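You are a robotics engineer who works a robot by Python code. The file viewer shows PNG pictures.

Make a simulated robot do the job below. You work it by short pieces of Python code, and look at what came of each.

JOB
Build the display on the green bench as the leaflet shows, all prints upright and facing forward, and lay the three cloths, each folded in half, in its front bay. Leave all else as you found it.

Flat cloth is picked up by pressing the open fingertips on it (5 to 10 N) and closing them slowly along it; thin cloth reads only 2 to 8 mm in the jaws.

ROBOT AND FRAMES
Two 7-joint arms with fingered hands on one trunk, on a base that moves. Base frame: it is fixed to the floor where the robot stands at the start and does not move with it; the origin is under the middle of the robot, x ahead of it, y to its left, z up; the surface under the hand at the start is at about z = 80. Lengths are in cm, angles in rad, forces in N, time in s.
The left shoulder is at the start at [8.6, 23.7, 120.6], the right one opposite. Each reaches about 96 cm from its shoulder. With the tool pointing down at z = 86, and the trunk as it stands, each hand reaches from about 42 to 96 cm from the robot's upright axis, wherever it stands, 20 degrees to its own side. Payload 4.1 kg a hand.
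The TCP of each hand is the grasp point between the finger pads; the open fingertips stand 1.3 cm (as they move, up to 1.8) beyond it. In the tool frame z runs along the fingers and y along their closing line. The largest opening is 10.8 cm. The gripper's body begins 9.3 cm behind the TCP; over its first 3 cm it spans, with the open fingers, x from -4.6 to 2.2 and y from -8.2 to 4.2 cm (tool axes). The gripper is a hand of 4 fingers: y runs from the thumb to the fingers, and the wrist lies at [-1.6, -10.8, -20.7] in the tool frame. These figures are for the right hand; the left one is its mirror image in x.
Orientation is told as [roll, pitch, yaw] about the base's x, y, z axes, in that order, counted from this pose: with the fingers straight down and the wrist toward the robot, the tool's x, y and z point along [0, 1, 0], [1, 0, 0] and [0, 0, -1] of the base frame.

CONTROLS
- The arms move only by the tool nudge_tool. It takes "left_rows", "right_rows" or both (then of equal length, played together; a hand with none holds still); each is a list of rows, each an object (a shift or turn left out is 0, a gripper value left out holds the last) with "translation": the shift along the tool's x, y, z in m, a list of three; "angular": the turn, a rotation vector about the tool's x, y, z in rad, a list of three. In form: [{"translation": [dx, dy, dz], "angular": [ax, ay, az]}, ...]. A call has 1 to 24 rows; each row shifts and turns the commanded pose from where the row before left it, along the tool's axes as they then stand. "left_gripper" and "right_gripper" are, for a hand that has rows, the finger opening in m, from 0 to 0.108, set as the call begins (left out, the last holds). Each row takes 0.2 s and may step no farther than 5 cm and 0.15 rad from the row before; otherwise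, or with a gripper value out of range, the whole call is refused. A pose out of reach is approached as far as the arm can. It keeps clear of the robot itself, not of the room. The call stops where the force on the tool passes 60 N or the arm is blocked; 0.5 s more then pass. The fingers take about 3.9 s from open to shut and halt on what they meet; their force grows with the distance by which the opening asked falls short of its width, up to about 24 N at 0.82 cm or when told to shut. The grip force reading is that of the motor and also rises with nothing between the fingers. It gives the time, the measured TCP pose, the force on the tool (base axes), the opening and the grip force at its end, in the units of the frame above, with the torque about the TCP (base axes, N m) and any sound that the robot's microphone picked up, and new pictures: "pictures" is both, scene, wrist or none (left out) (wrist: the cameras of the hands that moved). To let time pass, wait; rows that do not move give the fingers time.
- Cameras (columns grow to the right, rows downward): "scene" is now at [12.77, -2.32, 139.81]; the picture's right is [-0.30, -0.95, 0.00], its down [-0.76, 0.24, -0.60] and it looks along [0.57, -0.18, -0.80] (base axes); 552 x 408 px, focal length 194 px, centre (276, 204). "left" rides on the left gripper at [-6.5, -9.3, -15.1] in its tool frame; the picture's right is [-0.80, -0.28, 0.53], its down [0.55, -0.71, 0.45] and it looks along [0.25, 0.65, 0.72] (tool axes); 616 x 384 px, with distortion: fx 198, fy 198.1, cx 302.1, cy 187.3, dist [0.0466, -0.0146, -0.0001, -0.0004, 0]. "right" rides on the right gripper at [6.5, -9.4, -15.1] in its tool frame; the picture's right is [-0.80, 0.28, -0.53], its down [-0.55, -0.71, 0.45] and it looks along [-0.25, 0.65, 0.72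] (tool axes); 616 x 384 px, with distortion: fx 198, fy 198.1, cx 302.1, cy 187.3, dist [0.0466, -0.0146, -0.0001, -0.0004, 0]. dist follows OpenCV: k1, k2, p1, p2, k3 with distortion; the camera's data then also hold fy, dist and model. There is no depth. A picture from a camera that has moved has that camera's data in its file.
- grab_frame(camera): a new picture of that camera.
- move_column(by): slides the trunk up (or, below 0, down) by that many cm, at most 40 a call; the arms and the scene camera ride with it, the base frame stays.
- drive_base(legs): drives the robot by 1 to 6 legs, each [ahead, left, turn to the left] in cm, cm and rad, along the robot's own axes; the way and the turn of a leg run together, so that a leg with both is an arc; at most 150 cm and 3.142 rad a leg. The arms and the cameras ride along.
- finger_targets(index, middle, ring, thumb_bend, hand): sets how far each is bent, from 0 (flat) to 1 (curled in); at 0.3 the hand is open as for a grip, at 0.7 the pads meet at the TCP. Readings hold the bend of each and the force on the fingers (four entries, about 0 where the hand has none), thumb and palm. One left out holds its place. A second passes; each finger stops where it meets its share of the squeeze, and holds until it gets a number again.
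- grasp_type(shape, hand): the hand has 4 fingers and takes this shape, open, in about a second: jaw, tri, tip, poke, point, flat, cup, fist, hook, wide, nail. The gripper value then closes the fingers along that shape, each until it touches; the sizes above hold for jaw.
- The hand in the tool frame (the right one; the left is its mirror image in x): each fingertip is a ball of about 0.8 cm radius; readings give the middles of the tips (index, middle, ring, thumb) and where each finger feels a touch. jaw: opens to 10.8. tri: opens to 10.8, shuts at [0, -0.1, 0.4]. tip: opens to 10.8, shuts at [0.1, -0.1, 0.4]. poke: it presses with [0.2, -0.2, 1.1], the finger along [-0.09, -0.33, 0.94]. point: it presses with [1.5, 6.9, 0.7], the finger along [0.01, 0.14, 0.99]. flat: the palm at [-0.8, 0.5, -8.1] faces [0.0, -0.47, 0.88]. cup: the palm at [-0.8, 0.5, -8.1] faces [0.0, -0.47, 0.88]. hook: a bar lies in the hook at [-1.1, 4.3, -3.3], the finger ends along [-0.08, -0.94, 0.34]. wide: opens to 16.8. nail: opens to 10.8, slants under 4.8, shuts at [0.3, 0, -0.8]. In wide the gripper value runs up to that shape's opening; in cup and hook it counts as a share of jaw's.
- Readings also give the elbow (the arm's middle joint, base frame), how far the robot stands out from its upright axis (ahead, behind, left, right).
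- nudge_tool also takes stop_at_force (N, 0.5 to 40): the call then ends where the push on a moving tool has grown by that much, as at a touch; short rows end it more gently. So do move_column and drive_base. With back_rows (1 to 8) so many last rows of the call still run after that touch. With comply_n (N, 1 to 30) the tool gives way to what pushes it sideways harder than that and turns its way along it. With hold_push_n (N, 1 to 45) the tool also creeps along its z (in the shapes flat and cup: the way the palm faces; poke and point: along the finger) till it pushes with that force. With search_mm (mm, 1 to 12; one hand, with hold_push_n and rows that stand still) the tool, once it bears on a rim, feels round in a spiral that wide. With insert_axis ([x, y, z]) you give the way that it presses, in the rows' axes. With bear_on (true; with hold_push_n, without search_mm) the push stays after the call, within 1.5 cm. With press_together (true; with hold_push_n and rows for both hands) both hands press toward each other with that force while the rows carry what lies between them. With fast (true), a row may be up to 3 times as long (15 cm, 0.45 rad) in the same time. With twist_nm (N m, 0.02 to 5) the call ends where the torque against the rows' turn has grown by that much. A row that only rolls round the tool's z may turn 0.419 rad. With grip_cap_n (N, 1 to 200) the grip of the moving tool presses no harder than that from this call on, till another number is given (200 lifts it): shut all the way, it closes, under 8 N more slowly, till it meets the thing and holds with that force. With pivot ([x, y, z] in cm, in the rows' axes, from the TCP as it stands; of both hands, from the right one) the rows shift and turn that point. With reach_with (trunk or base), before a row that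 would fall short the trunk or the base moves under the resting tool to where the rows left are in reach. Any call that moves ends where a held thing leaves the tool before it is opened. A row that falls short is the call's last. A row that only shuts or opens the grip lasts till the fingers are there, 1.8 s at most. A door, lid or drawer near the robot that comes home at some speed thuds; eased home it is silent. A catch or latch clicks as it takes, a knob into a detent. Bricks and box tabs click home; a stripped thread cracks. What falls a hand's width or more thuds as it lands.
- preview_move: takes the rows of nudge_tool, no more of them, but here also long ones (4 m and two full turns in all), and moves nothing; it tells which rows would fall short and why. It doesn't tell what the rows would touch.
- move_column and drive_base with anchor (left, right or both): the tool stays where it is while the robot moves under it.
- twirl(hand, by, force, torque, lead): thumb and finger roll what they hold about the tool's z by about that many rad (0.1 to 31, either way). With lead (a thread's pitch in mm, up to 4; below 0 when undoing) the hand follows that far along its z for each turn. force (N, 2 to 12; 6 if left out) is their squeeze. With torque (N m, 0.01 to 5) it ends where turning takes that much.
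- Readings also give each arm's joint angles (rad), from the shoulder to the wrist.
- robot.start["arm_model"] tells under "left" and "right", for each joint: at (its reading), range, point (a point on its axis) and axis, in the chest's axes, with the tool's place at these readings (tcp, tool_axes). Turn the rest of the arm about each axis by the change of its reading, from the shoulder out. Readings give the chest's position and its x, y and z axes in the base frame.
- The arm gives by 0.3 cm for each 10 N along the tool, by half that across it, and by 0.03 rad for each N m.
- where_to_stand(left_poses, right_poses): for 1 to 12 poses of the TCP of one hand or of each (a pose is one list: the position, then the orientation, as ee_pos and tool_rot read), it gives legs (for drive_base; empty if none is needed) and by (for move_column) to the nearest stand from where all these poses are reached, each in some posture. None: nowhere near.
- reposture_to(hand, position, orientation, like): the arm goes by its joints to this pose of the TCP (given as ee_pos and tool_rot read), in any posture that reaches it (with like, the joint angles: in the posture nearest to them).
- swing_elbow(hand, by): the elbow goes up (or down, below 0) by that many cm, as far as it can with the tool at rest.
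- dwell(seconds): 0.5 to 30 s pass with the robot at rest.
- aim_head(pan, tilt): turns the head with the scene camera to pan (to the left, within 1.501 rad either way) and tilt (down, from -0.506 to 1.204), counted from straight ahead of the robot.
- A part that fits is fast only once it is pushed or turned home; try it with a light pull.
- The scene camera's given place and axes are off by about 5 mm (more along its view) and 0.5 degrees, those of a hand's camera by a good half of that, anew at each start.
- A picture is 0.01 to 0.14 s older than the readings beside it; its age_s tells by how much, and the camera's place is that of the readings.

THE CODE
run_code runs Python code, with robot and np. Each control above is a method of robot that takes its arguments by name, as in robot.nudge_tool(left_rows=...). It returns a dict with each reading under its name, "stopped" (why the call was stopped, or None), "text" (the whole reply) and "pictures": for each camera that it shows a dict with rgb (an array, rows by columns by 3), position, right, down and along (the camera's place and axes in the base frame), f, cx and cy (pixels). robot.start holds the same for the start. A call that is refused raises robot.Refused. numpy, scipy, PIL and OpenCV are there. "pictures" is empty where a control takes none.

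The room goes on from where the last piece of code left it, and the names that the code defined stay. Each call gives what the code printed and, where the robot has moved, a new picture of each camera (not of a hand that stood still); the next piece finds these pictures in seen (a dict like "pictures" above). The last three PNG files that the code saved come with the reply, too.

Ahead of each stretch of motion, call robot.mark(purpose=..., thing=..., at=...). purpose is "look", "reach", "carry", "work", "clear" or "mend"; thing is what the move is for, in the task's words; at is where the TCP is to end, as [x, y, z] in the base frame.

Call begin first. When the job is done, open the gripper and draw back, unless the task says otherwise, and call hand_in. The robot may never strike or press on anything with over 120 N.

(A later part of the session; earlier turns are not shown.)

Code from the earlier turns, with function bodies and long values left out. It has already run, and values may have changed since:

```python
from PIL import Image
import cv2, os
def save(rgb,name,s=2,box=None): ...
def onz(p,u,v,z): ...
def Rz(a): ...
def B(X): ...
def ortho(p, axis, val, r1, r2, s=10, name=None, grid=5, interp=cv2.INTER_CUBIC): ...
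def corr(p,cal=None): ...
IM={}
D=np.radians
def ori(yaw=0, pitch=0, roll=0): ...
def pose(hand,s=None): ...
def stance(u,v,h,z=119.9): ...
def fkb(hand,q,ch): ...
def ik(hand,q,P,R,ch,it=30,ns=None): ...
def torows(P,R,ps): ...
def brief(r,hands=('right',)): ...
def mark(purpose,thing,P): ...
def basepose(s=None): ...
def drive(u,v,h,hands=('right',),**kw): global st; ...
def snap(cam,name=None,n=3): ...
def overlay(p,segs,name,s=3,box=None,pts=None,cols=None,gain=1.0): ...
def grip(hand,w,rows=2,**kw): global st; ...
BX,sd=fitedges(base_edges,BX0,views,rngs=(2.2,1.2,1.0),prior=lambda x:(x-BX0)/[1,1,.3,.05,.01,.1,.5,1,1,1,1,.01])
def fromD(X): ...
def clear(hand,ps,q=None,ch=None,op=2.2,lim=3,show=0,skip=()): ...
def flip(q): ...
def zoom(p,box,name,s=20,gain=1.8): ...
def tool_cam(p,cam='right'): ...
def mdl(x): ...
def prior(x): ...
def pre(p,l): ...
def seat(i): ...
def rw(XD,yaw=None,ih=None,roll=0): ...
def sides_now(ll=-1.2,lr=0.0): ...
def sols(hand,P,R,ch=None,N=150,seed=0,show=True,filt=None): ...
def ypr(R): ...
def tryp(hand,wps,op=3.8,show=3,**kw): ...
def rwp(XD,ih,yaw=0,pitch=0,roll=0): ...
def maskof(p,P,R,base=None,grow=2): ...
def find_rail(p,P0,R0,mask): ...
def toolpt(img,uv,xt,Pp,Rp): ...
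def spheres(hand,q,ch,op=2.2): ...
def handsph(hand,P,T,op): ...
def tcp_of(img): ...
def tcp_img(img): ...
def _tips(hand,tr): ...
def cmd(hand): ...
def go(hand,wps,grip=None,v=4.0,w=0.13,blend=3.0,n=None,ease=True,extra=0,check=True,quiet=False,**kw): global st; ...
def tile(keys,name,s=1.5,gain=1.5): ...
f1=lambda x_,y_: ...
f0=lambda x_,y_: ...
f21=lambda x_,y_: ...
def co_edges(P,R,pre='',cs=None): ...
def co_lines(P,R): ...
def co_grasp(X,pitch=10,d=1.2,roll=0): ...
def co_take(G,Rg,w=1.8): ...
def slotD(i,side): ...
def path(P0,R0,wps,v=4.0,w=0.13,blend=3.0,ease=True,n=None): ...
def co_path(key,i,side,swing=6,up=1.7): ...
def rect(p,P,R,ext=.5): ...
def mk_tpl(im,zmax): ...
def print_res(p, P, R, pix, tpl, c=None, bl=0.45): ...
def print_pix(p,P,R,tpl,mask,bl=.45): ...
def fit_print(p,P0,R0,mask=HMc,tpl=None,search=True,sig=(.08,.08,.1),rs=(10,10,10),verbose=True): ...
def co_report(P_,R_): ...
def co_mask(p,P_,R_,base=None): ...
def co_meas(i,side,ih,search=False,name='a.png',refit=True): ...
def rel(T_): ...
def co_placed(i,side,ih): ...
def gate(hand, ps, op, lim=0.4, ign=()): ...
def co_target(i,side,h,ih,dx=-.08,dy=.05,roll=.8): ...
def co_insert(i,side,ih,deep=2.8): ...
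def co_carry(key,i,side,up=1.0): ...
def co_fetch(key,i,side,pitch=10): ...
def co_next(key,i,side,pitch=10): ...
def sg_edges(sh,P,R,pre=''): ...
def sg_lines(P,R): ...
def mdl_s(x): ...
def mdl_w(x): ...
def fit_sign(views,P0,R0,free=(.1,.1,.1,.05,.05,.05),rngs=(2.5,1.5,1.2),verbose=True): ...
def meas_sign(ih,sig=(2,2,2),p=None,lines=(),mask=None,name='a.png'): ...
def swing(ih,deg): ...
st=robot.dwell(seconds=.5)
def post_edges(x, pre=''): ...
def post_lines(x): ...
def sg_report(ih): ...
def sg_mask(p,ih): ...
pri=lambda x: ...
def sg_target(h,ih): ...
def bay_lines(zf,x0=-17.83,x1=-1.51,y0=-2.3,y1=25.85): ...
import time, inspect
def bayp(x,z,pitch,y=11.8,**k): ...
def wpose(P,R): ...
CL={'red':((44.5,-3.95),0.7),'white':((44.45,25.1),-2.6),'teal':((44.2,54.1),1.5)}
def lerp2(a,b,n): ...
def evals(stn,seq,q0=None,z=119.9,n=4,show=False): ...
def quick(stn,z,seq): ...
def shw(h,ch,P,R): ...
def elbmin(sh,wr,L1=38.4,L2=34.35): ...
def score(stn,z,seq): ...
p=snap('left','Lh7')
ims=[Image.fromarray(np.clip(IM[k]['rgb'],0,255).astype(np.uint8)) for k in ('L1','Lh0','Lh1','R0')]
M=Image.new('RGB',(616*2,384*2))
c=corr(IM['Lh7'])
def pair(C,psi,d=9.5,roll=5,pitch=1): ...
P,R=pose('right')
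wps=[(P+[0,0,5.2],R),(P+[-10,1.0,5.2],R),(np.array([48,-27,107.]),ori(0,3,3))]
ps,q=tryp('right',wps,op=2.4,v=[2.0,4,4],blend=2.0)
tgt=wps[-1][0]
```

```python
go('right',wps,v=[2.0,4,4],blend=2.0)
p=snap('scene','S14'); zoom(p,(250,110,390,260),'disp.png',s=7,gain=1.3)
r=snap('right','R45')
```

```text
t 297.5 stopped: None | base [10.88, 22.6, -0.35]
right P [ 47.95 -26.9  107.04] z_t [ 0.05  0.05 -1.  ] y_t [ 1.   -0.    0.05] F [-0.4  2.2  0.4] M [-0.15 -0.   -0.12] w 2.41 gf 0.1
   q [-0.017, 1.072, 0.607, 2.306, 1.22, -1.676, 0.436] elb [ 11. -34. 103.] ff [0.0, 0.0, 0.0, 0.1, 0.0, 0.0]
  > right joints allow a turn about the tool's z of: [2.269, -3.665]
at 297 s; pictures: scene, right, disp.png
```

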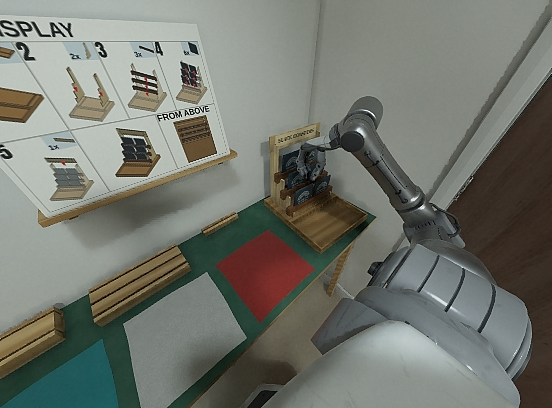

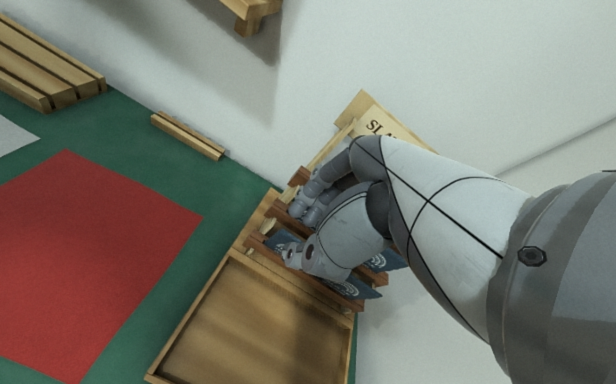

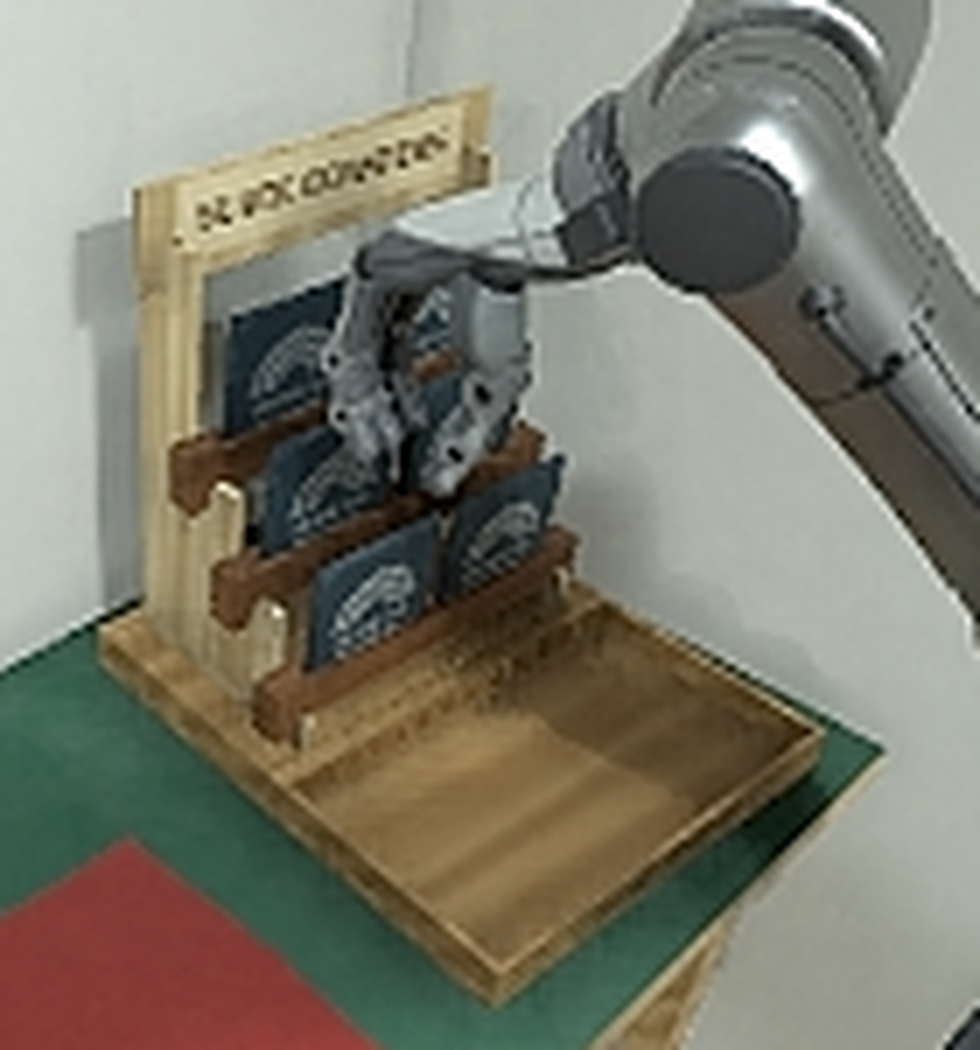

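```python
def bayp(x,z,pitch,y=11.8,**k): return pair(fromD([x,y,z]),np.degrees(BX[3]),pitch=pitch,**k)
def emul(stn,seq,dz=0):
    u0,v0,h0=basepose(); u,v,h=stn; Q=Rz(h0-h); rows={}
    for hd in ('left','right'):
        P,R=cmd(hd); ps=[(np.array([u0,v0,-dz])+Q@(a[hd][0]-[u,v,0]),Q@a[hd][1]) for a in seq]
        rows[hd+'_rows']=torows(P,R,ps)
    t=robot.preview_move(**rows)['text']; return '\n'.join(l for l in t.split('\n') if 'fingertips at the last' not in l)
bay=[bayp(-6,13,15),bayp(-4,7.5,20),bayp(-12.8,.2,35),bayp(-14,8,30)]
c,psi=CL['red']; red=[pair([*c,92],psi),pair([*c,81.3],psi),pair([*c,96.5],psi,pitch=8)]+bay
for stn in [(-13,16,-.42),(-14,15,-.42),(-12,14,-.35),(-15,14,-.4)]:
    print(stn,np.round(score(stn,120,red),1),emul(stn,red))
```

```text
(-13, 16, -0.42) [38.  67.  48.  63.2  5.4] every row is in reach
(-14, 15, -0.42) [38.1 66.6 48.9 63.3  4.4] every row is in reach
(-12, 14, -0.35) [37.7 66.4 45.  59.8  3.1] left hand would fall short: row 1, 2, 3, 4, 5, 6, 7 (row 1: joint 1, 2 at its end (1 is at the shoulder); short by 13.4 cm and 0.122 rad; another posture of the arm reaches the last pose; with reach_with the robot looks for a place from which the rows are in reach)
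(-15, 14, -0.4) [38.7 66.6 49.2 63.   3.4] every row is in reach
at 297 s; pictures: scene
```

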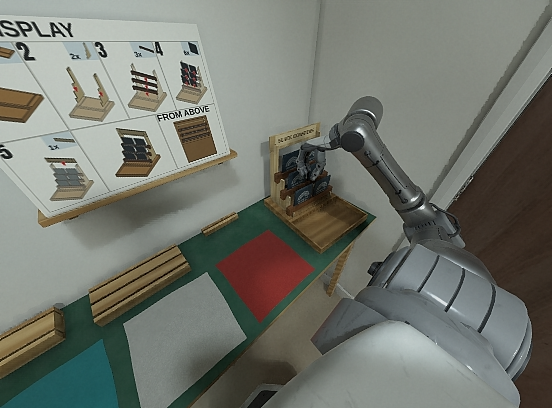

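```python
SB=(-15,15,-.42); ch=stance(*SB,z=120); u0,v0,h0=basepose()
def ride(P,R,a,b):
    Q=Rz(b[2]-a[2]); return np.array([b[0],b[1],0])+Q@(P-[a[0],a[1],0]),Q@R
PL,RL=ride(*pose('left'),(u0,v0,h0),SB); print(PL,ypr(RL))
# right arm under the anchored drive
q=np.array(st['right_joint angles']); P,R=pose('right')
for t in np.linspace(0,1,9)[1:]:
    s_=np.array([u0,v0,h0])*(1-t)+np.array(SB)*t; c_=stance(*s_,z=120); q,e1,e2=ik('right',q,P,R,c_)
print('right after',q,fkb('right',q,ch)[2][3].round(0),e1); qR=q
seqR=[a['right'] for a in red]; seqL=[(np.array([52,28,98.]),ori(-12,1,-3))]+[a['left'] for a in red]
for hd,P0,R0,q0,sq in (('left',PL,RL,np.array(st['left_joint angles']),seqL),('right',P,R,qR,seqR)):
    ps=path(P0,R0,sq,v=3,blend=1); clear(hd,ps,q=q0,ch=ch,op=2,lim=6,show=5,skip=('table','base'))
print(np.round(score(SB,120,red),1))
print(emul(SB,[{'left':seqL[0],'right':(P,R)}]+red))
```

```text
[ 45.6   42.55 102.05] [-24.    0.1  -0. ]
right after [ 1.06  0.63 -0.56  1.7   0.9  -1.48  0.53] [  8. -37. 109.] 1.0101915169418477e-05
4 [50.2 32.1 99.1] [ 0.15  1.37 -0.16  2.35  0.88 -1.31  1.04] elb [ 22.  65. 113.] err 0.0
9 [48.8 18.7 95.5] [ 0.53  1.03 -0.6   2.34  0.57 -1.67  1.36] elb [ 30.  54. 104.] err 0.0
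14 [44.4  5.7 91.6] [ 0.7   0.67 -0.88  2.22  0.34 -1.92  1.61] elb [33. 40. 99.] err 0.0
19 [44.4  5.5 85.6] [ 0.63  0.66 -0.98  2.14  0.19 -1.79  1.64] elb [31. 41. 96.] err 0.0
24 [44.6  1.7 96.5] [ 0.91  0.67 -1.04  2.22  0.34 -1.97  1.74] elb [ 37.  37. 104.] err 0.0
29 [ 45.7 -12.9  96.4] [ 1.1   0.39 -1.15  1.82  0.31 -1.86  1.75] elb [ 37.  23. 106.] err 0.0
34 [ 46.7 -27.6  96.4] [ 1.3   0.08 -1.23  1.26  0.33 -1.62  1.73] elb [ 32.  11. 110.] err 0.0
39 [ 43.  -28.6  86.1] [ 1.16 -0.05 -1.5   1.11  0.02 -1.57  1.97] elb [ 28.  10. 103.] err 0.0
44 [ 38.8 -28.3  91.4] [ 1.19 -0.04 -1.44  1.3   0.02 -1.76  1.91] elb [ 28.   9. 105.] err 0.0
rows 45 ikerr 0.0 [(('pip', 'c0L'), (1.6, 36)), (('mid', 'c0L'), (2.0, 36)), (('dip', 'c0L'), (2.2, 36)), (('tip', 'c0L'), (3.2, 36)), (('tip', 'rail1'), (3.8, 37)), (('prox', 'c0L'), (3.9, 36)), (('dip', 'rail1'), (3.9, 37)), (('dip', 'sLb'), (4.1, 36)), (('mid', 'sLb'), (4.4, 36)), (('tip', 'sLa'), (4.5, 37))]
4 [ 46.  -19.1  98.3] [ 0.92  0.53 -0.67  1.83  0.74 -1.46  0.66] elb [  7. -35. 103.] err 0.0
9 [ 44.6 -13.4  85.9] [ 0.75  0.43 -0.82  1.78  0.52 -1.31  0.72] elb [  4. -31.  96.] err 0.0
14 [ 44.6 -13.4  91.4] [ 0.78  0.46 -0.78  1.89  0.51 -1.35  0.75] elb [  4. -32.  97.] err 0.0
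19 [ 44.8 -23.   96.5] [ 0.78  0.61 -0.64  1.9   0.64 -1.28  0.64] elb [  2. -37. 100.] err 0.0
24 [ 45.1 -37.7  96.4] [ 0.75  0.77 -0.51  1.7   0.84 -1.07  0.39] elb [ -2. -41. 103.] err 0.0
29 [ 46.9 -48.   92.1] [ 0.74  0.77 -0.47  1.39  0.99 -0.81  0.09] elb [ -3. -41. 103.] err 0.0
34 [ 38.3 -47.3  85.5] [ 0.34  0.79 -0.35  1.63  0.92 -0.44  0.01] elb [-15. -39.  95.] err 0.0
37 [ 37.4 -47.2  91.4] [ 0.38  0.86 -0.3   1.75  0.9  -0.62  0.14] elb [-15. -41.  98.] err 0.0
rows 38 ikerr 0.0 [(('pip', 'c0R'), (1.6, 29)), (('mid', 'c0R'), (2.0, 29)), (('dip', 'c0R'), (2.3, 29)), (('tip', 'c0R'), (3.2, 29)), (('tip', 'rail1'), (3.8, 30)), (('dip', 'rail1'), (3.9, 30)), (('prox', 'c0R'), (4.0, 29)), (('dip', 'sRb'), (4.1, 29)), (('mid', 'sRb'), (4.4, 29)), (('wrist', 'rwall'), (4.5, 29))]
[38.8 67.  49.8 64.1  4.6]
every row is in reach
at 297 s; pictures: scene
```

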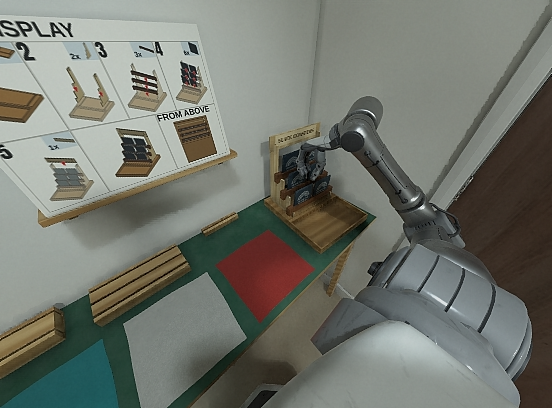

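```python
mark('reach','red cloth',red[1]['right'][0])
drive(*SB,hands=('left','right'),anchor='right')
st=robot.aim_head(pan=-0.12,tilt=0.72)
p=snap('scene','S15'); save(p['rgb'],'s15.png',2)
snap('left','Lh8'); snap('right','R46');
```

```text
t 302.1 stopped: None | base [-8.0, 19.25, -0.774]
left P [ 45.71  43.05 101.96] z_t [ 0. -0. -1.] y_t [ 0.92 -0.4   0.  ] F [-0.7  1.4  0.4] M [-0.11 -0.35  0.  ] w 5.96 gf 0.0
   q [-0.377, 1.299, 0.531, 2.393, 1.166, -1.304, 0.588] elb [ 11.  70. 112.] ff [0.1, 0.0, 0.0, 0.1, 0.1, 0.1]
right P [ 48.25 -26.55 107.  ] z_t [ 0.05  0.05 -1.  ] y_t [ 1.   -0.    0.05] F [-1.4 -0.1  1. ] M [ 0.27 -0.13 -0.05] w 2.41 gf 0.1
   q [1.045, 0.62, -0.539, 1.716, 0.885, -1.513, 0.527] elb [  8. -37. 109.] ff [0.1, 0.0, 0.0, 0.0, 0.1, 0.1]
stance [-14.65  15.31  -0.42]
at 303 s; pictures: scene, right, left, s15.png
```

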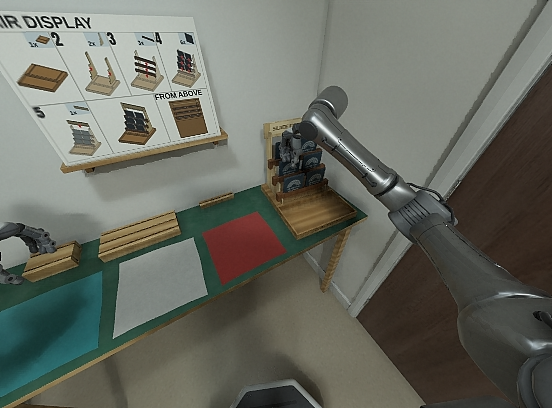

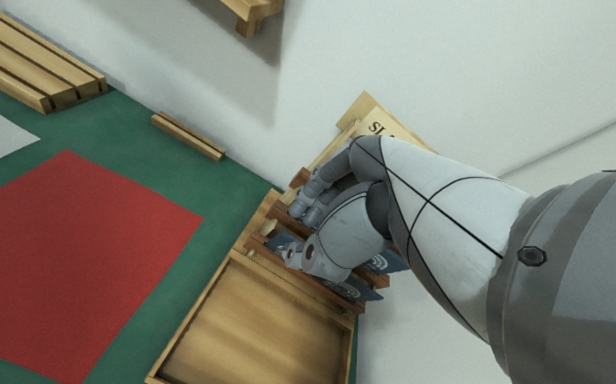

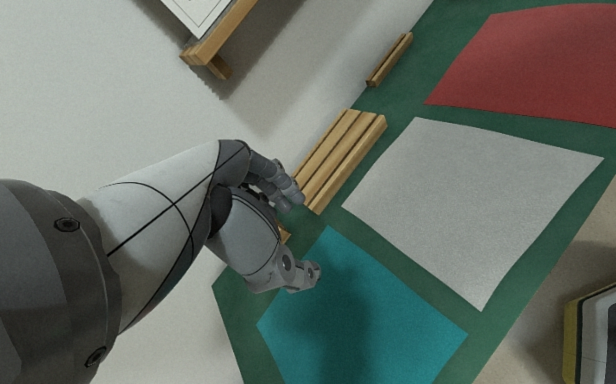

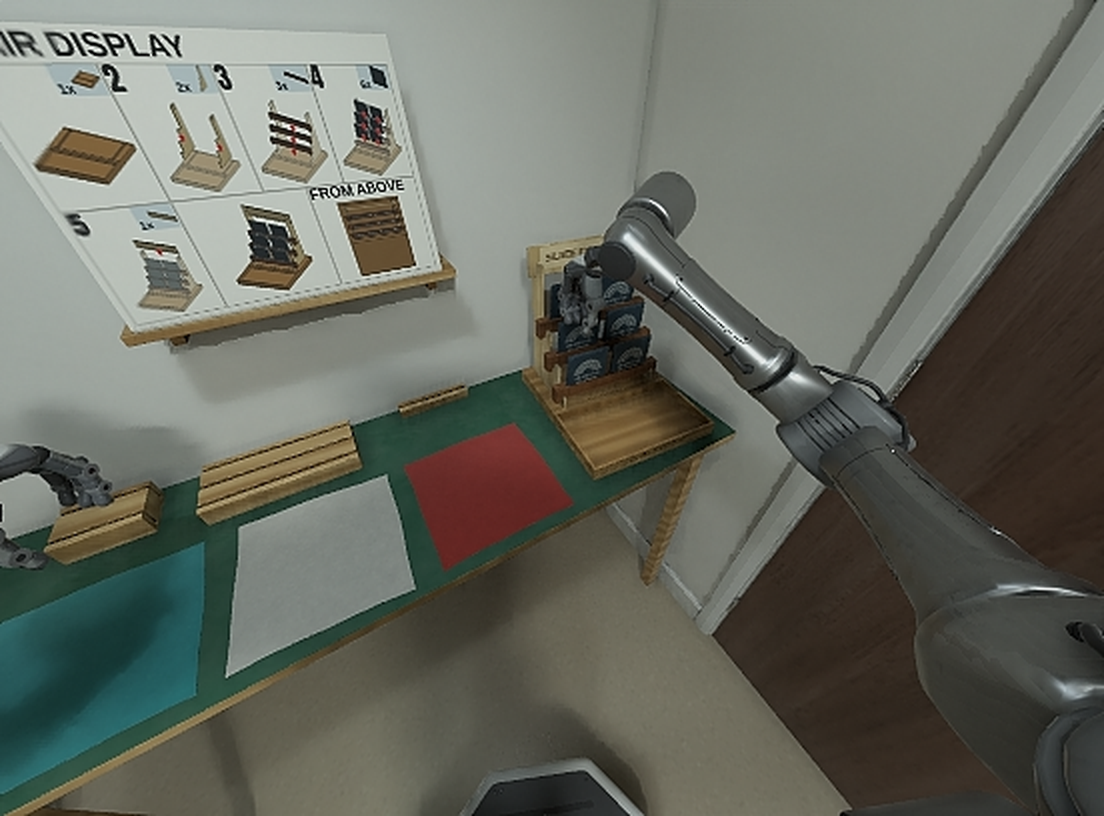

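```python
def outline(p,kind,z=80.15,box=((26,62),(-22,72)),s=10):
    im=np.asarray(ortho(corr(p),'z',z,box[0],box[1],s=s,grid=0),float)
    r_,g,b=im[...,0],im[...,1],im[...,2]; S_=r_+g+b+1e-6
    m={'red':(r_-g)/S_>.10,'teal':((b-r_)/S_>.20)&(b/S_>.37)&(S_>60),'white':(np.abs(r_-g)/S_<.05)&(np.abs(b-g)/S_<.04)&(S_>200)}[kind]
    m=cv2.morphologyEx(m.astype(np.uint8),cv2.MORPH_OPEN,np.ones((3,3),np.uint8))
    cs,_=cv2.findContours(m,cv2.RETR_EXTERNAL,cv2.CHAIN_APPROX_NONE)
    if not cs: return None
    c_=max(cs,key=cv2.contourArea)[:,0].astype(float)
    return np.c_[box[0][1]-(c_[:,1]+.5)/s,box[1][1]-(c_[:,0]+.5)/s]
def corners(o):
    c_=o.mean(0); return np.array([o[np.argmax((o-c_)@d_)] for d_ in ([-1,1],[-1,-1],[1,-1],[1,1])])
def edges_at(o,vs):
    out=[]
    for v_ in vs:
        a=o[np.abs(o[:,1]-v_)<.3]; out.append((v_,a[:,0].min().round(2),a[:,0].max().round(2),((a[:,0].min()+a[:,0].max())/2).round(2)) if len(a) else None)
    return out
for k in ('S15','S14','R45','R46','Lh8'):
    o=outline(IM[k],'red',box=((26,62),(-22,11))); print(k,corners(o).round(1).tolist(),[tuple(map(float,e)) for e in edges_at(o,[-13.5,-4,5.5]) if e])
for k in ('S15','S14','Lh8'):
    o=outline(IM[k],'white',box=((29.8,59.5),(9,40))); print('white',k,corners(o).round(1).tolist(),[tuple(map(float,e)) for e in edges_at(o,[15.6,25,34.6]) if e])
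for k in ('S15','Lh7','Lh8'):
    o=outline(IM[k],'teal',box=((29.8,59.5),(39,70))); print('teal',k,corners(o).round(1).tolist(),[tuple(map(float,e)) for e in edges_at(o,[44.6,54,63.6]) if e])
overlay(IM['R46'],bay_lines(-2.3),'ov1.png',s=4,box=(130,200,390,384),gain=1.3)
overlay(IM['S15'],bay_lines(-2.3),'ov2.png',s=8,box=(255,160,375,250),gain=1.3)
ortho(corr(IM['Lh8']),'z',80.15,(26,62),(-22,72),s=14,name='o.png');
```

```text
S15 [[32.0, 8.2], [32.6, -16.4], [57.0, -16.2], [57.0, 8.2]] [(-13.5, 32.25, 57.25, 44.75), (-4.0, 32.35, 57.55, 44.95), (5.5, 32.15, 57.05, 44.6)]
S14 [[32.0, 8.2], [32.2, -16.2], [57.0, -16.2], [56.8, 8.4]] [(-13.5, 32.35, 57.25, 44.8), (-4.0, 32.25, 57.55, 44.9), (5.5, 32.05, 57.05, 44.55)]
R45 [[47.0, 7.8], [32.4, -16.6], [57.0, -16.2], [56.8, 8.4]] [(-13.5, 32.25, 57.15, 44.7), (-4.0, 36.05, 57.45, 46.75), (5.5, 44.85, 56.85, 50.85)]
R46 [[47.0, 7.8], [32.6, -16.6], [57.0, -16.2], [56.8, 8.4]] [(-13.5, 32.25, 57.05, 44.65), (-4.0, 35.95, 57.35, 46.65), (5.5, 44.85, 56.85, 50.85)]
Lh8 [[32.0, 8.4], [38.8, -16.6], [57.0, -16.8], [56.8, 8.2]] [(-13.5, 38.05, 57.15, 47.6), (-4.0, 35.55, 57.45, 46.5), (5.5, 32.65, 56.95, 44.8)]
white S15 [[32.4, 38.0], [31.4, 13.2], [56.4, 12.1], [57.4, 36.8]] [(15.6, 31.65, 56.65, 44.15), (25.0, 32.15, 57.55, 44.85), (34.6, 32.55, 57.55, 45.05)]
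white S14 [[36.2, 37.6], [31.4, 13.2], [56.4, 12.1], [57.4, 36.8]] [(15.6, 31.55, 56.55, 44.05), (25.0, 34.65, 57.35, 46.0), (34.6, 33.15, 57.35, 45.25)]
white Lh8 [[32.4, 38.0], [31.4, 13.2], [56.4, 12.0], [57.4, 36.8]] [(15.6, 31.55, 56.65, 44.1), (25.0, 32.15, 57.45, 44.8), (34.6, 32.55, 57.45, 45.0)]
teal S15 [[32.4, 59.4], [32.4, 41.2], [56.6, 42.4], [55.8, 66.2]] [(44.6, 32.25, 56.65, 44.45), (54.0, 32.05, 56.65, 44.35), (63.6, 45.85, 55.95, 50.9)]
teal Lh7 [[31.4, 66.2], [44.2, 41.2], [57.0, 41.8], [56.4, 66.6]] [(44.6, 40.95, 57.05, 49.0), (54.0, 32.05, 57.25, 44.65), (63.6, 31.65, 56.65, 44.15)]
teal Lh8 [[45.4, 66.2], [32.2, 41.4], [56.8, 41.8], [56.4, 66.4]] [(44.6, 32.25, 57.05, 44.65), (54.0, 35.95, 52.25, 44.1), (63.6, 43.25, 56.45, 49.85)]
at 303 s; pictures: ov1.png, ov2.png, o.png
```

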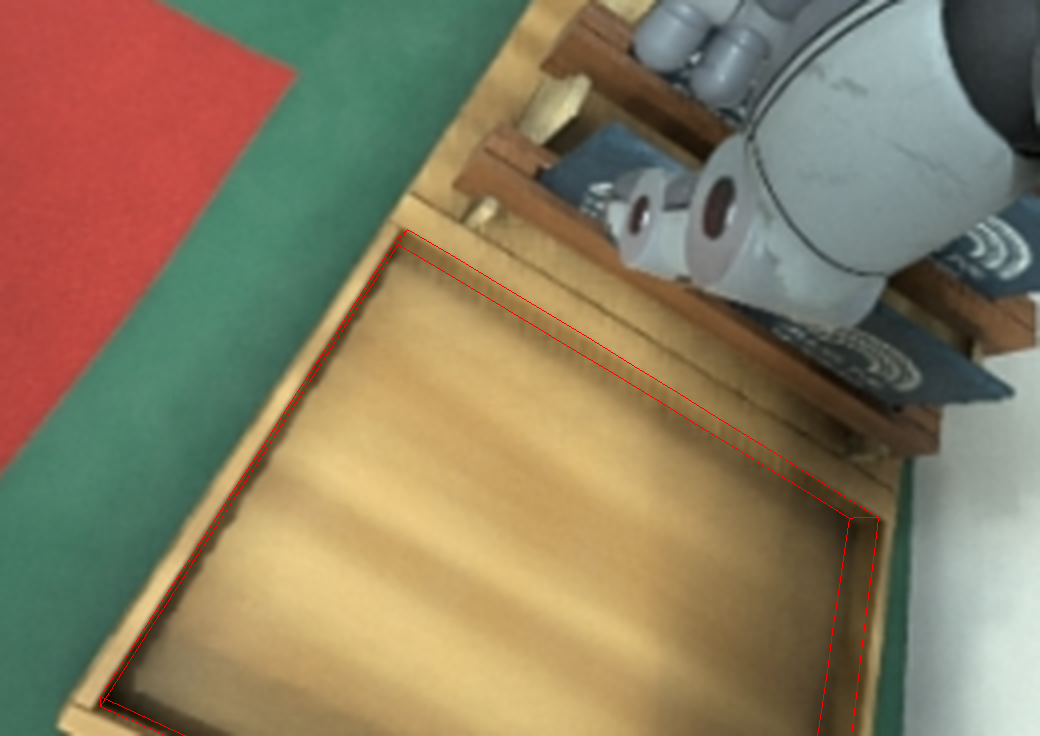

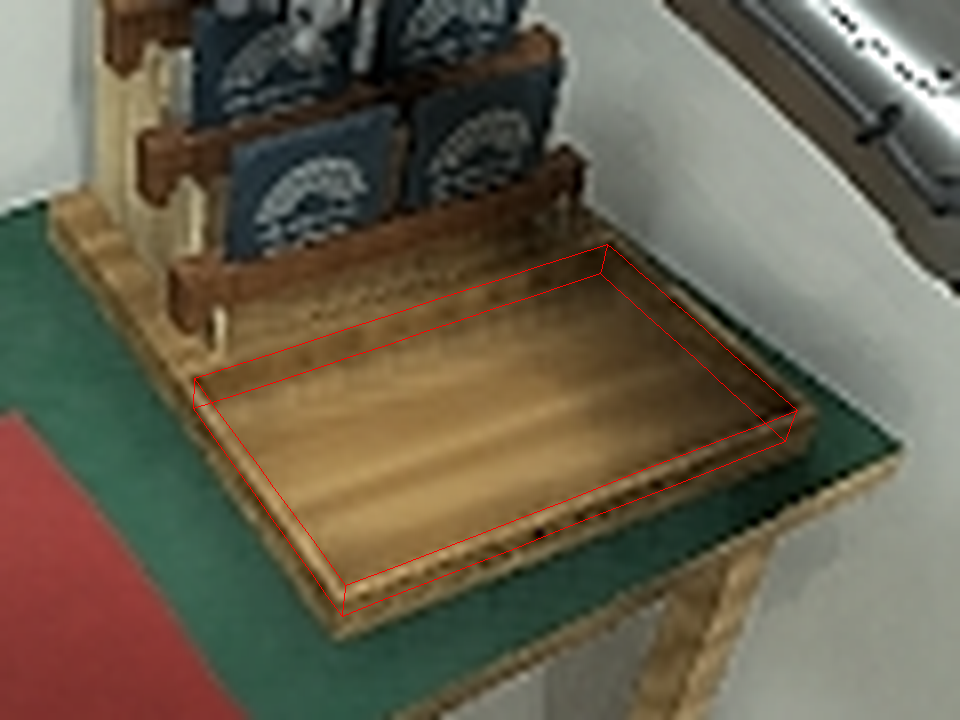

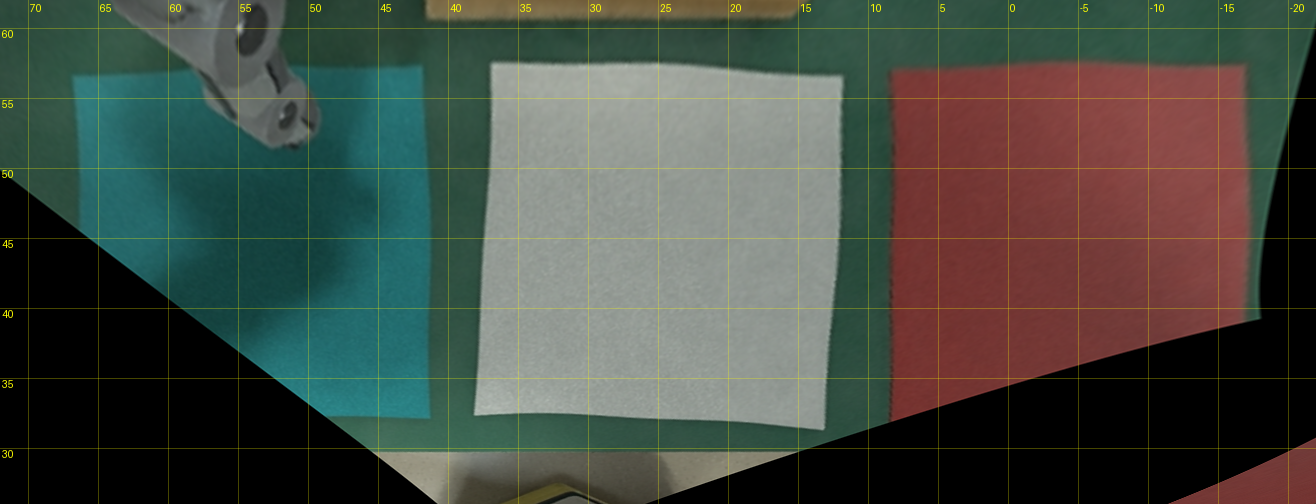

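```python
CL={'red':((44.6,-4.1),0.6),'white':((44.55,25.0),-2.9),'teal':((44.4,53.9),1.5)}
HS=('left','right')
def play2(ps,grip=None,extra=0,check=True,dry=False,**kw):
    global st
    rows={h:torows(*cmd(h),ps[h])+[{'translation':[0,0,0]}]*extra for h in HS}; n=len(rows['left']); assert n==len(rows['right']) and n<=24,n
    a={h+'_rows':rows[h] for h in HS}
    mx=max(np.linalg.norm(r_['translation']) for h in HS for r_ in rows[h]); ma=max(np.linalg.norm(r_.get('angular',[0])) for h in HS for r_ in rows[h])
    if check or dry:
        t=robot.preview_move(**a)['text']; t='\n'.join(l for l in t.split('\n') if 'fingertips at the last' not in l)
        print('rows',n,'max step %.1f cm %.2f rad'%(mx*100,ma),t)
        if dry: return
        assert t.startswith('every row')
    if grip is not None: a.update({h+'_gripper':grip/100 for h in HS})
    st=robot.nudge_tool(**a,**kw); brief(st,HS); return st
def each(wps,v=4.0,blend=3.0,w=.13):
    n=max(len(path(*cmd(h),wps[h],v=(v[h] if isinstance(v,dict) else v),w=w,blend=blend)) for h in HS)
    return {h:path(*cmd(h),wps[h],v=(v[h] if isinstance(v,dict) else v),w=w,blend=blend,n=n) for h in HS}
c,psi=CL['red']; a1=pair([*c,90],psi); a2=pair([*c,82.0],psi)
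wps={'left':[(np.array([52,28,98.]),ori(-12,1,-3)),(a1['left'][0]+[.5,2,1],a1['left'][1]),a2['left']],
     'right':[(a1['right'][0]+[0,-1,1],a1['right'][1]),a2['right']]}
ps=each(wps,v={'left':[4,4,2.5],'right':[4,2.5]},blend=2.5)
for h in HS: clear(h,ps[h],op=7,lim=4,show=4)
play2(ps,dry=True)
```

```text
3 [50.1 32.5 99.2] [ 0.14  1.38 -0.15  2.36  0.89 -1.3   1.05] elb [ 22.  66. 113.] err 0.0
7 [48.8 18.6 94.8] [ 0.53  1.02 -0.63  2.34  0.55 -1.67  1.38] elb [ 31.  54. 104.] err 0.0
11 [44.9  7.  89.1] [ 0.66  0.69 -0.91  2.2   0.3  -1.86  1.61] elb [32. 42. 98.] err 0.0
15 [44.5  5.4 82. ] [ 0.6   0.64 -1.01  2.07  0.18 -1.72  1.64] elb [30. 42. 95.] err 0.0
rows 16 ikerr 0.0 [(('ttip', 'table'), (0.8, 15)), (('tip', 'table'), (0.8, 15)), (('dip', 'table'), (2.4, 15)), (('tIP', 'table'), (2.5, 15)), (('mid', 'table'), (3.4, 15))]
3 [ 46.9 -22.3 101.1] [ 0.95  0.57 -0.6   1.79  0.79 -1.48  0.6 ] elb [  7. -35. 104.] err 0.0
7 [ 45.2 -16.4  93.3] [ 0.83  0.48 -0.71  1.85  0.64 -1.43  0.68] elb [  6. -33.  99.] err 0.0
11 [ 44.7 -14.1  86.7] [ 0.74  0.44 -0.78  1.8   0.53 -1.33  0.69] elb [  4. -31.  96.] err 0.0
15 [ 44.7 -13.6  82. ] [ 0.69  0.41 -0.82  1.73  0.47 -1.24  0.68] elb [  3. -30.  94.] err 0.0
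rows 16 ikerr 0.0 [(('ttip', 'table'), (0.8, 15)), (('tip', 'table'), (0.8, 15)), (('dip', 'table'), (2.4, 15)), (('tIP', 'table'), (2.5, 15)), (('mid', 'table'), (3.4, 15))]
rows 16 max step 3.9 cm 0.05 rad every row is in reach
at 303 s; pictures: scene
```

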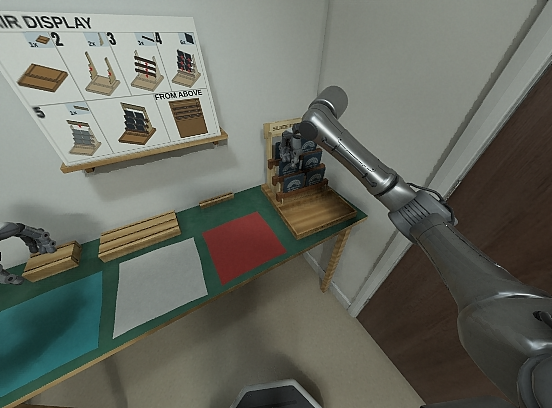

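```python
mark('reach','red cloth',a2['right'][0]-[0,0,.7])
play2(ps,grip=7.0)
for h in HS: print(h,st[h+'_fingertips'], (pose(h)[0]+np.array(st[h+'_fingertips'])@pose(h)[1].T).round(2).tolist())
l=snap('left','Lh9'); r=snap('right','R47')
```

```text
rows 16 max step 3.9 cm 0.05 rad every row is in reach
t 307.1 stopped: None | base [-7.99, 19.25, -0.774]
left P [44.49  5.37 82.04] z_t [ 0.02 -0.09 -1.  ] y_t [1.   0.01 0.02] F [-0.3  1.6  1.5] M [-0.27 -0.02 -0.16] w 6.85 gf 0.1
   q [0.576, 0.625, -0.983, 2.084, 0.155, -1.738, 1.616] elb [30. 41. 94.] ff [0.1, 0.0, 0.0, 0.1, 0.1, 0.0]
right P [ 44.68 -13.48  81.99] z_t [ 0.01  0.09 -1.  ] y_t [1.   0.01 0.02] F [-0.4  0.5  1.1] M [-0.05 -0.13 -0.06] w 6.81 gf 0.0
   q [0.681, 0.405, -0.815, 1.751, 0.459, -1.26, 0.688] elb [  3. -30.  94.] ff [0.1, 0.0, 0.1, 0.0, 0.0, 0.0]
  > left joints allow a turn about the tool's z of: [1.745, -0.349]
  > right joints allow a turn about the tool's z of: [0.698, -2.269]
left [[-0.73, 4.26, 0.42], [1.0, 4.29, 0.37], [2.68, 4.29, 0.04], [0.26, -4.22, 0.25]] [[48.76, 4.66, 81.76], [48.77, 6.39, 81.66], [48.75, 8.09, 81.84], [40.27, 5.55, 81.7]]
right [[0.84, 4.2, 0.48], [-0.88, 4.2, 0.36], [-2.79, 4.42, 0.1], [-0.48, -4.26, 0.22]] [[48.88, -12.57, 81.65], [48.89, -14.3, 81.62], [49.12, -16.22, 81.71], [40.42, -13.96, 81.66]]
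at 307 s; pictures: scene, right, left
```

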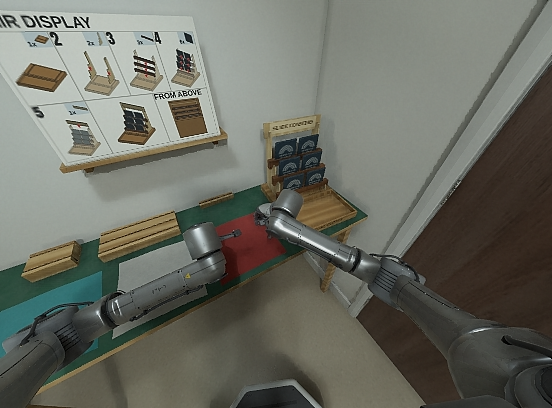

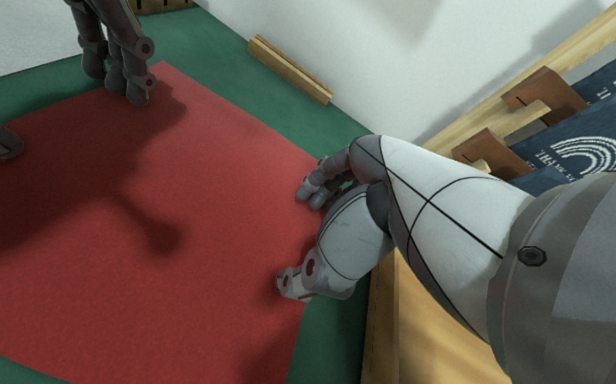

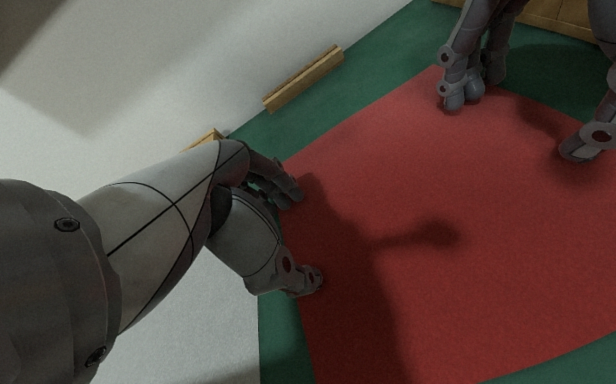

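```python
def hold2(n,grip=None,**kw):
    global st
    a={h+'_rows':[{'translation':[0,0,0]}]*n for h in HS}
    if grip is not None: a.update({h+'_gripper':grip/100 for h in HS})
    st=robot.nudge_tool(**a,**kw); brief(st,HS); tips2(); return st
def tips2():
    for h in HS: print('  ',h,'tips',(pose(h)[0]+np.array(st[h+'_fingertips'])@pose(h)[1].T).round(2).tolist())
mark('work','red cloth',a2['right'][0]-[0,0,.7])
hold2(4,hold_push_n=7.5);
```

```text
t 308.2 stopped: None | base [-7.99, 19.25, -0.774]
left P [44.41  5.28 81.47] z_t [ 0.02 -0.09 -1.  ] y_t [1.   0.01 0.02] F [0.4 1.  0.6] M [-0.04 -0.24 -0.09] w 6.85 gf 0.0
   q [0.571, 0.621, -0.988, 2.07, 0.147, -1.724, 1.616] elb [29. 41. 94.] ff [0.0, 0.1, 0.0, 0.1, 0.1, 0.0]
right P [ 44.77 -13.39  81.33] z_t [ 0.02  0.09 -1.  ] y_t [1.   0.   0.02] F [-0.  -0.8  6.8] M [ 0.16 -0.03  0.12] w 6.85 gf 0.0
   q [0.674, 0.398, -0.82, 1.735, 0.447, -1.241, 0.684] elb [  3. -29.  94.] ff [0.1, 0.0, 0.0, 0.0, 0.1, 0.0]
  > left_mean force: [0.76, 1.23, 1.09]
  > right_mean force: [0.05, 0.01, 2.06]
  > left joints allow a turn about the tool's z of: [1.745, -0.349]
  > right joints allow a turn about the tool's z of: [0.524, -2.269]
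   left tips [[48.69, 4.58, 81.19], [48.7, 6.3, 81.09], [48.67, 8.01, 81.27], [40.2, 5.47, 81.13]]
   right tips [[48.98, -12.49, 81.01], [49.01, -14.35, 80.91], [49.21, -16.14, 81.08], [40.52, -13.86, 80.98]]
at 308 s; pictures: scene, right, left
```

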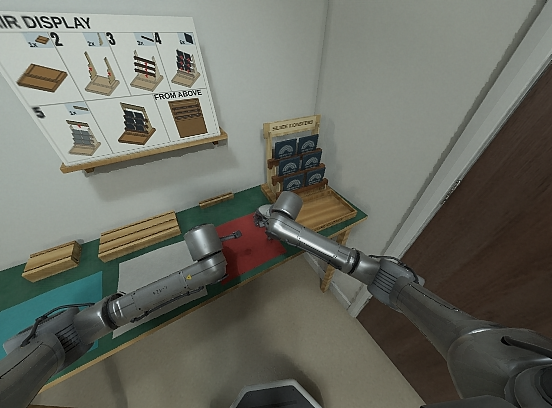

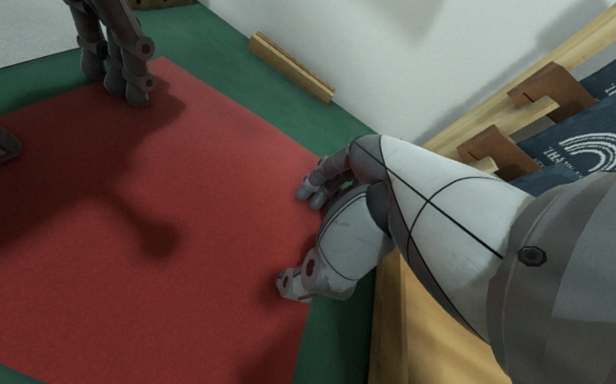

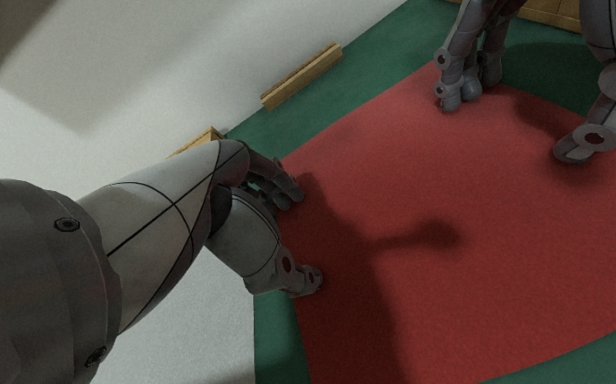

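```python
hold2(5,hold_push_n=7.5); print(st.get('left_touch'),st.get('right_touch'))
```

```text
t 309.4 stopped: None | base [-7.99, 19.25, -0.774]
left P [44.46  5.29 81.35] z_t [ 0.02 -0.09 -1.  ] y_t [1.   0.01 0.02] F [-0.5  0.5  7.7] M [ 0.05 -0.22 -0.13] w 6.85 gf 0.1
   q [0.569, 0.621, -0.988, 2.065, 0.145, -1.719, 1.614] elb [29. 41. 94.] ff [0.1, 0.0, 0.1, 0.1, 0.0, 0.1]
right P [ 44.75 -13.39  81.38] z_t [ 0.02  0.09 -1.  ] y_t [1.   0.01 0.02] F [-0.8 -0.9  8. ] M [0.17 0.02 0.15] w 7.18 gf 0.1
   q [0.677, 0.398, -0.82, 1.731, 0.452, -1.244, 0.682] elb [  3. -29.  94.] ff [0.1, 0.0, 0.1, 0.0, 0.0, 0.0]
  > left_mean force: [0.44, 0.49, 6.09]
  > right_mean force: [-0.96, -0.75, 7.73]
  > left joints allow a turn about the tool's z of: [1.745, -0.349]
  > right joints allow a turn about the tool's z of: [0.524, -2.269]
   left tips [[48.74, 4.58, 81.08], [48.75, 6.31, 80.98], [48.72, 8.01, 81.16], [40.17, 5.69, 80.88]]
   right tips [[48.95, -12.48, 81.05], [48.98, -14.34, 80.95], [49.19, -16.13, 81.12], [40.42, -13.93, 81.06]]
None None
at 309 s; pictures: scene, right
```

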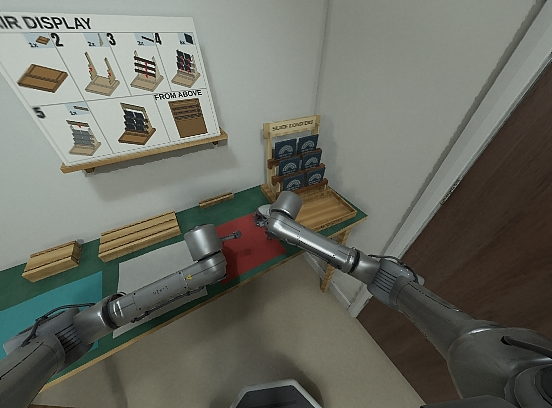

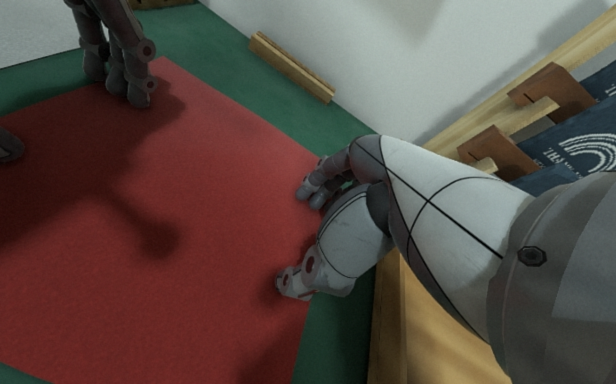

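```python
hold2(7,grip=0,hold_push_n=7.5,grip_cap_n=15)
l=snap('left','Lh10'); r=snap('right','R48')
M=Image.new('RGB',(1848,1152//1))
def two(l,r,name,gl=1.6,gr=1.3,s=1.5):
    a=[Image.fromarray(np.clip(p['rgb']*g,0,255).astype(np.uint8)).resize((int(616*s),int(384*s)),Image.LANCZOS) for p,g in ((l,gl),(r,gr))]
    M=Image.new('RGB',(a[0].width*2,a[0].height)); M.paste(a[0],(0,0)); M.paste(a[1],(a[0].width,0)); M.save(name)
two(l,r,'two.png')
```

```text
t 314.1 stopped: None | base [-7.99, 19.25, -0.774]
left P [44.48  5.25 81.22] z_t [ 0.02 -0.09 -1.  ] y_t [1.   0.01 0.02] F [-1.7  0.1  7.2] M [ 0.08 -0.48 -0.02] w 1.0 gf 14.7
   q [0.567, 0.62, -0.988, 2.061, 0.141, -1.716, 1.614] elb [29. 41. 94.] ff [0.0, 0.1, 0.0, 0.0, 0.0, 0.0]
right P [ 44.72 -13.36  81.23] z_t [ 0.02  0.09 -1.  ] y_t [1.   0.01 0.02] F [ 0.6 -0.8  7.8] M [0.12 0.22 0.1 ] w 1.18 gf 14.8
   q [0.674, 0.396, -0.822, 1.731, 0.45, -1.241, 0.682] elb [  3. -29.  94.] ff [0.0, 0.0, 0.0, 0.0, 0.0, 0.0]
  > left_mean force: [-1.24, 0.46, 6.9]
  > right_mean force: [1.25, -1.47, 7.74]
  > left joints allow a turn about the tool's z of: [1.745, -0.349]
  > right joints allow a turn about the tool's z of: [0.524, -2.269]
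   left tips [[44.06, 4.73, 81.08], [45.56, 6.24, 80.98], [44.33, 7.99, 81.03], [42.78, 5.16, 80.98]]
   right tips [[44.16, -12.57, 81.21], [46.49, -14.23, 81.07], [44.63, -16.07, 81.16], [42.97, -13.37, 80.96]]
at 314 s; pictures: scene, right, left, two.png
```

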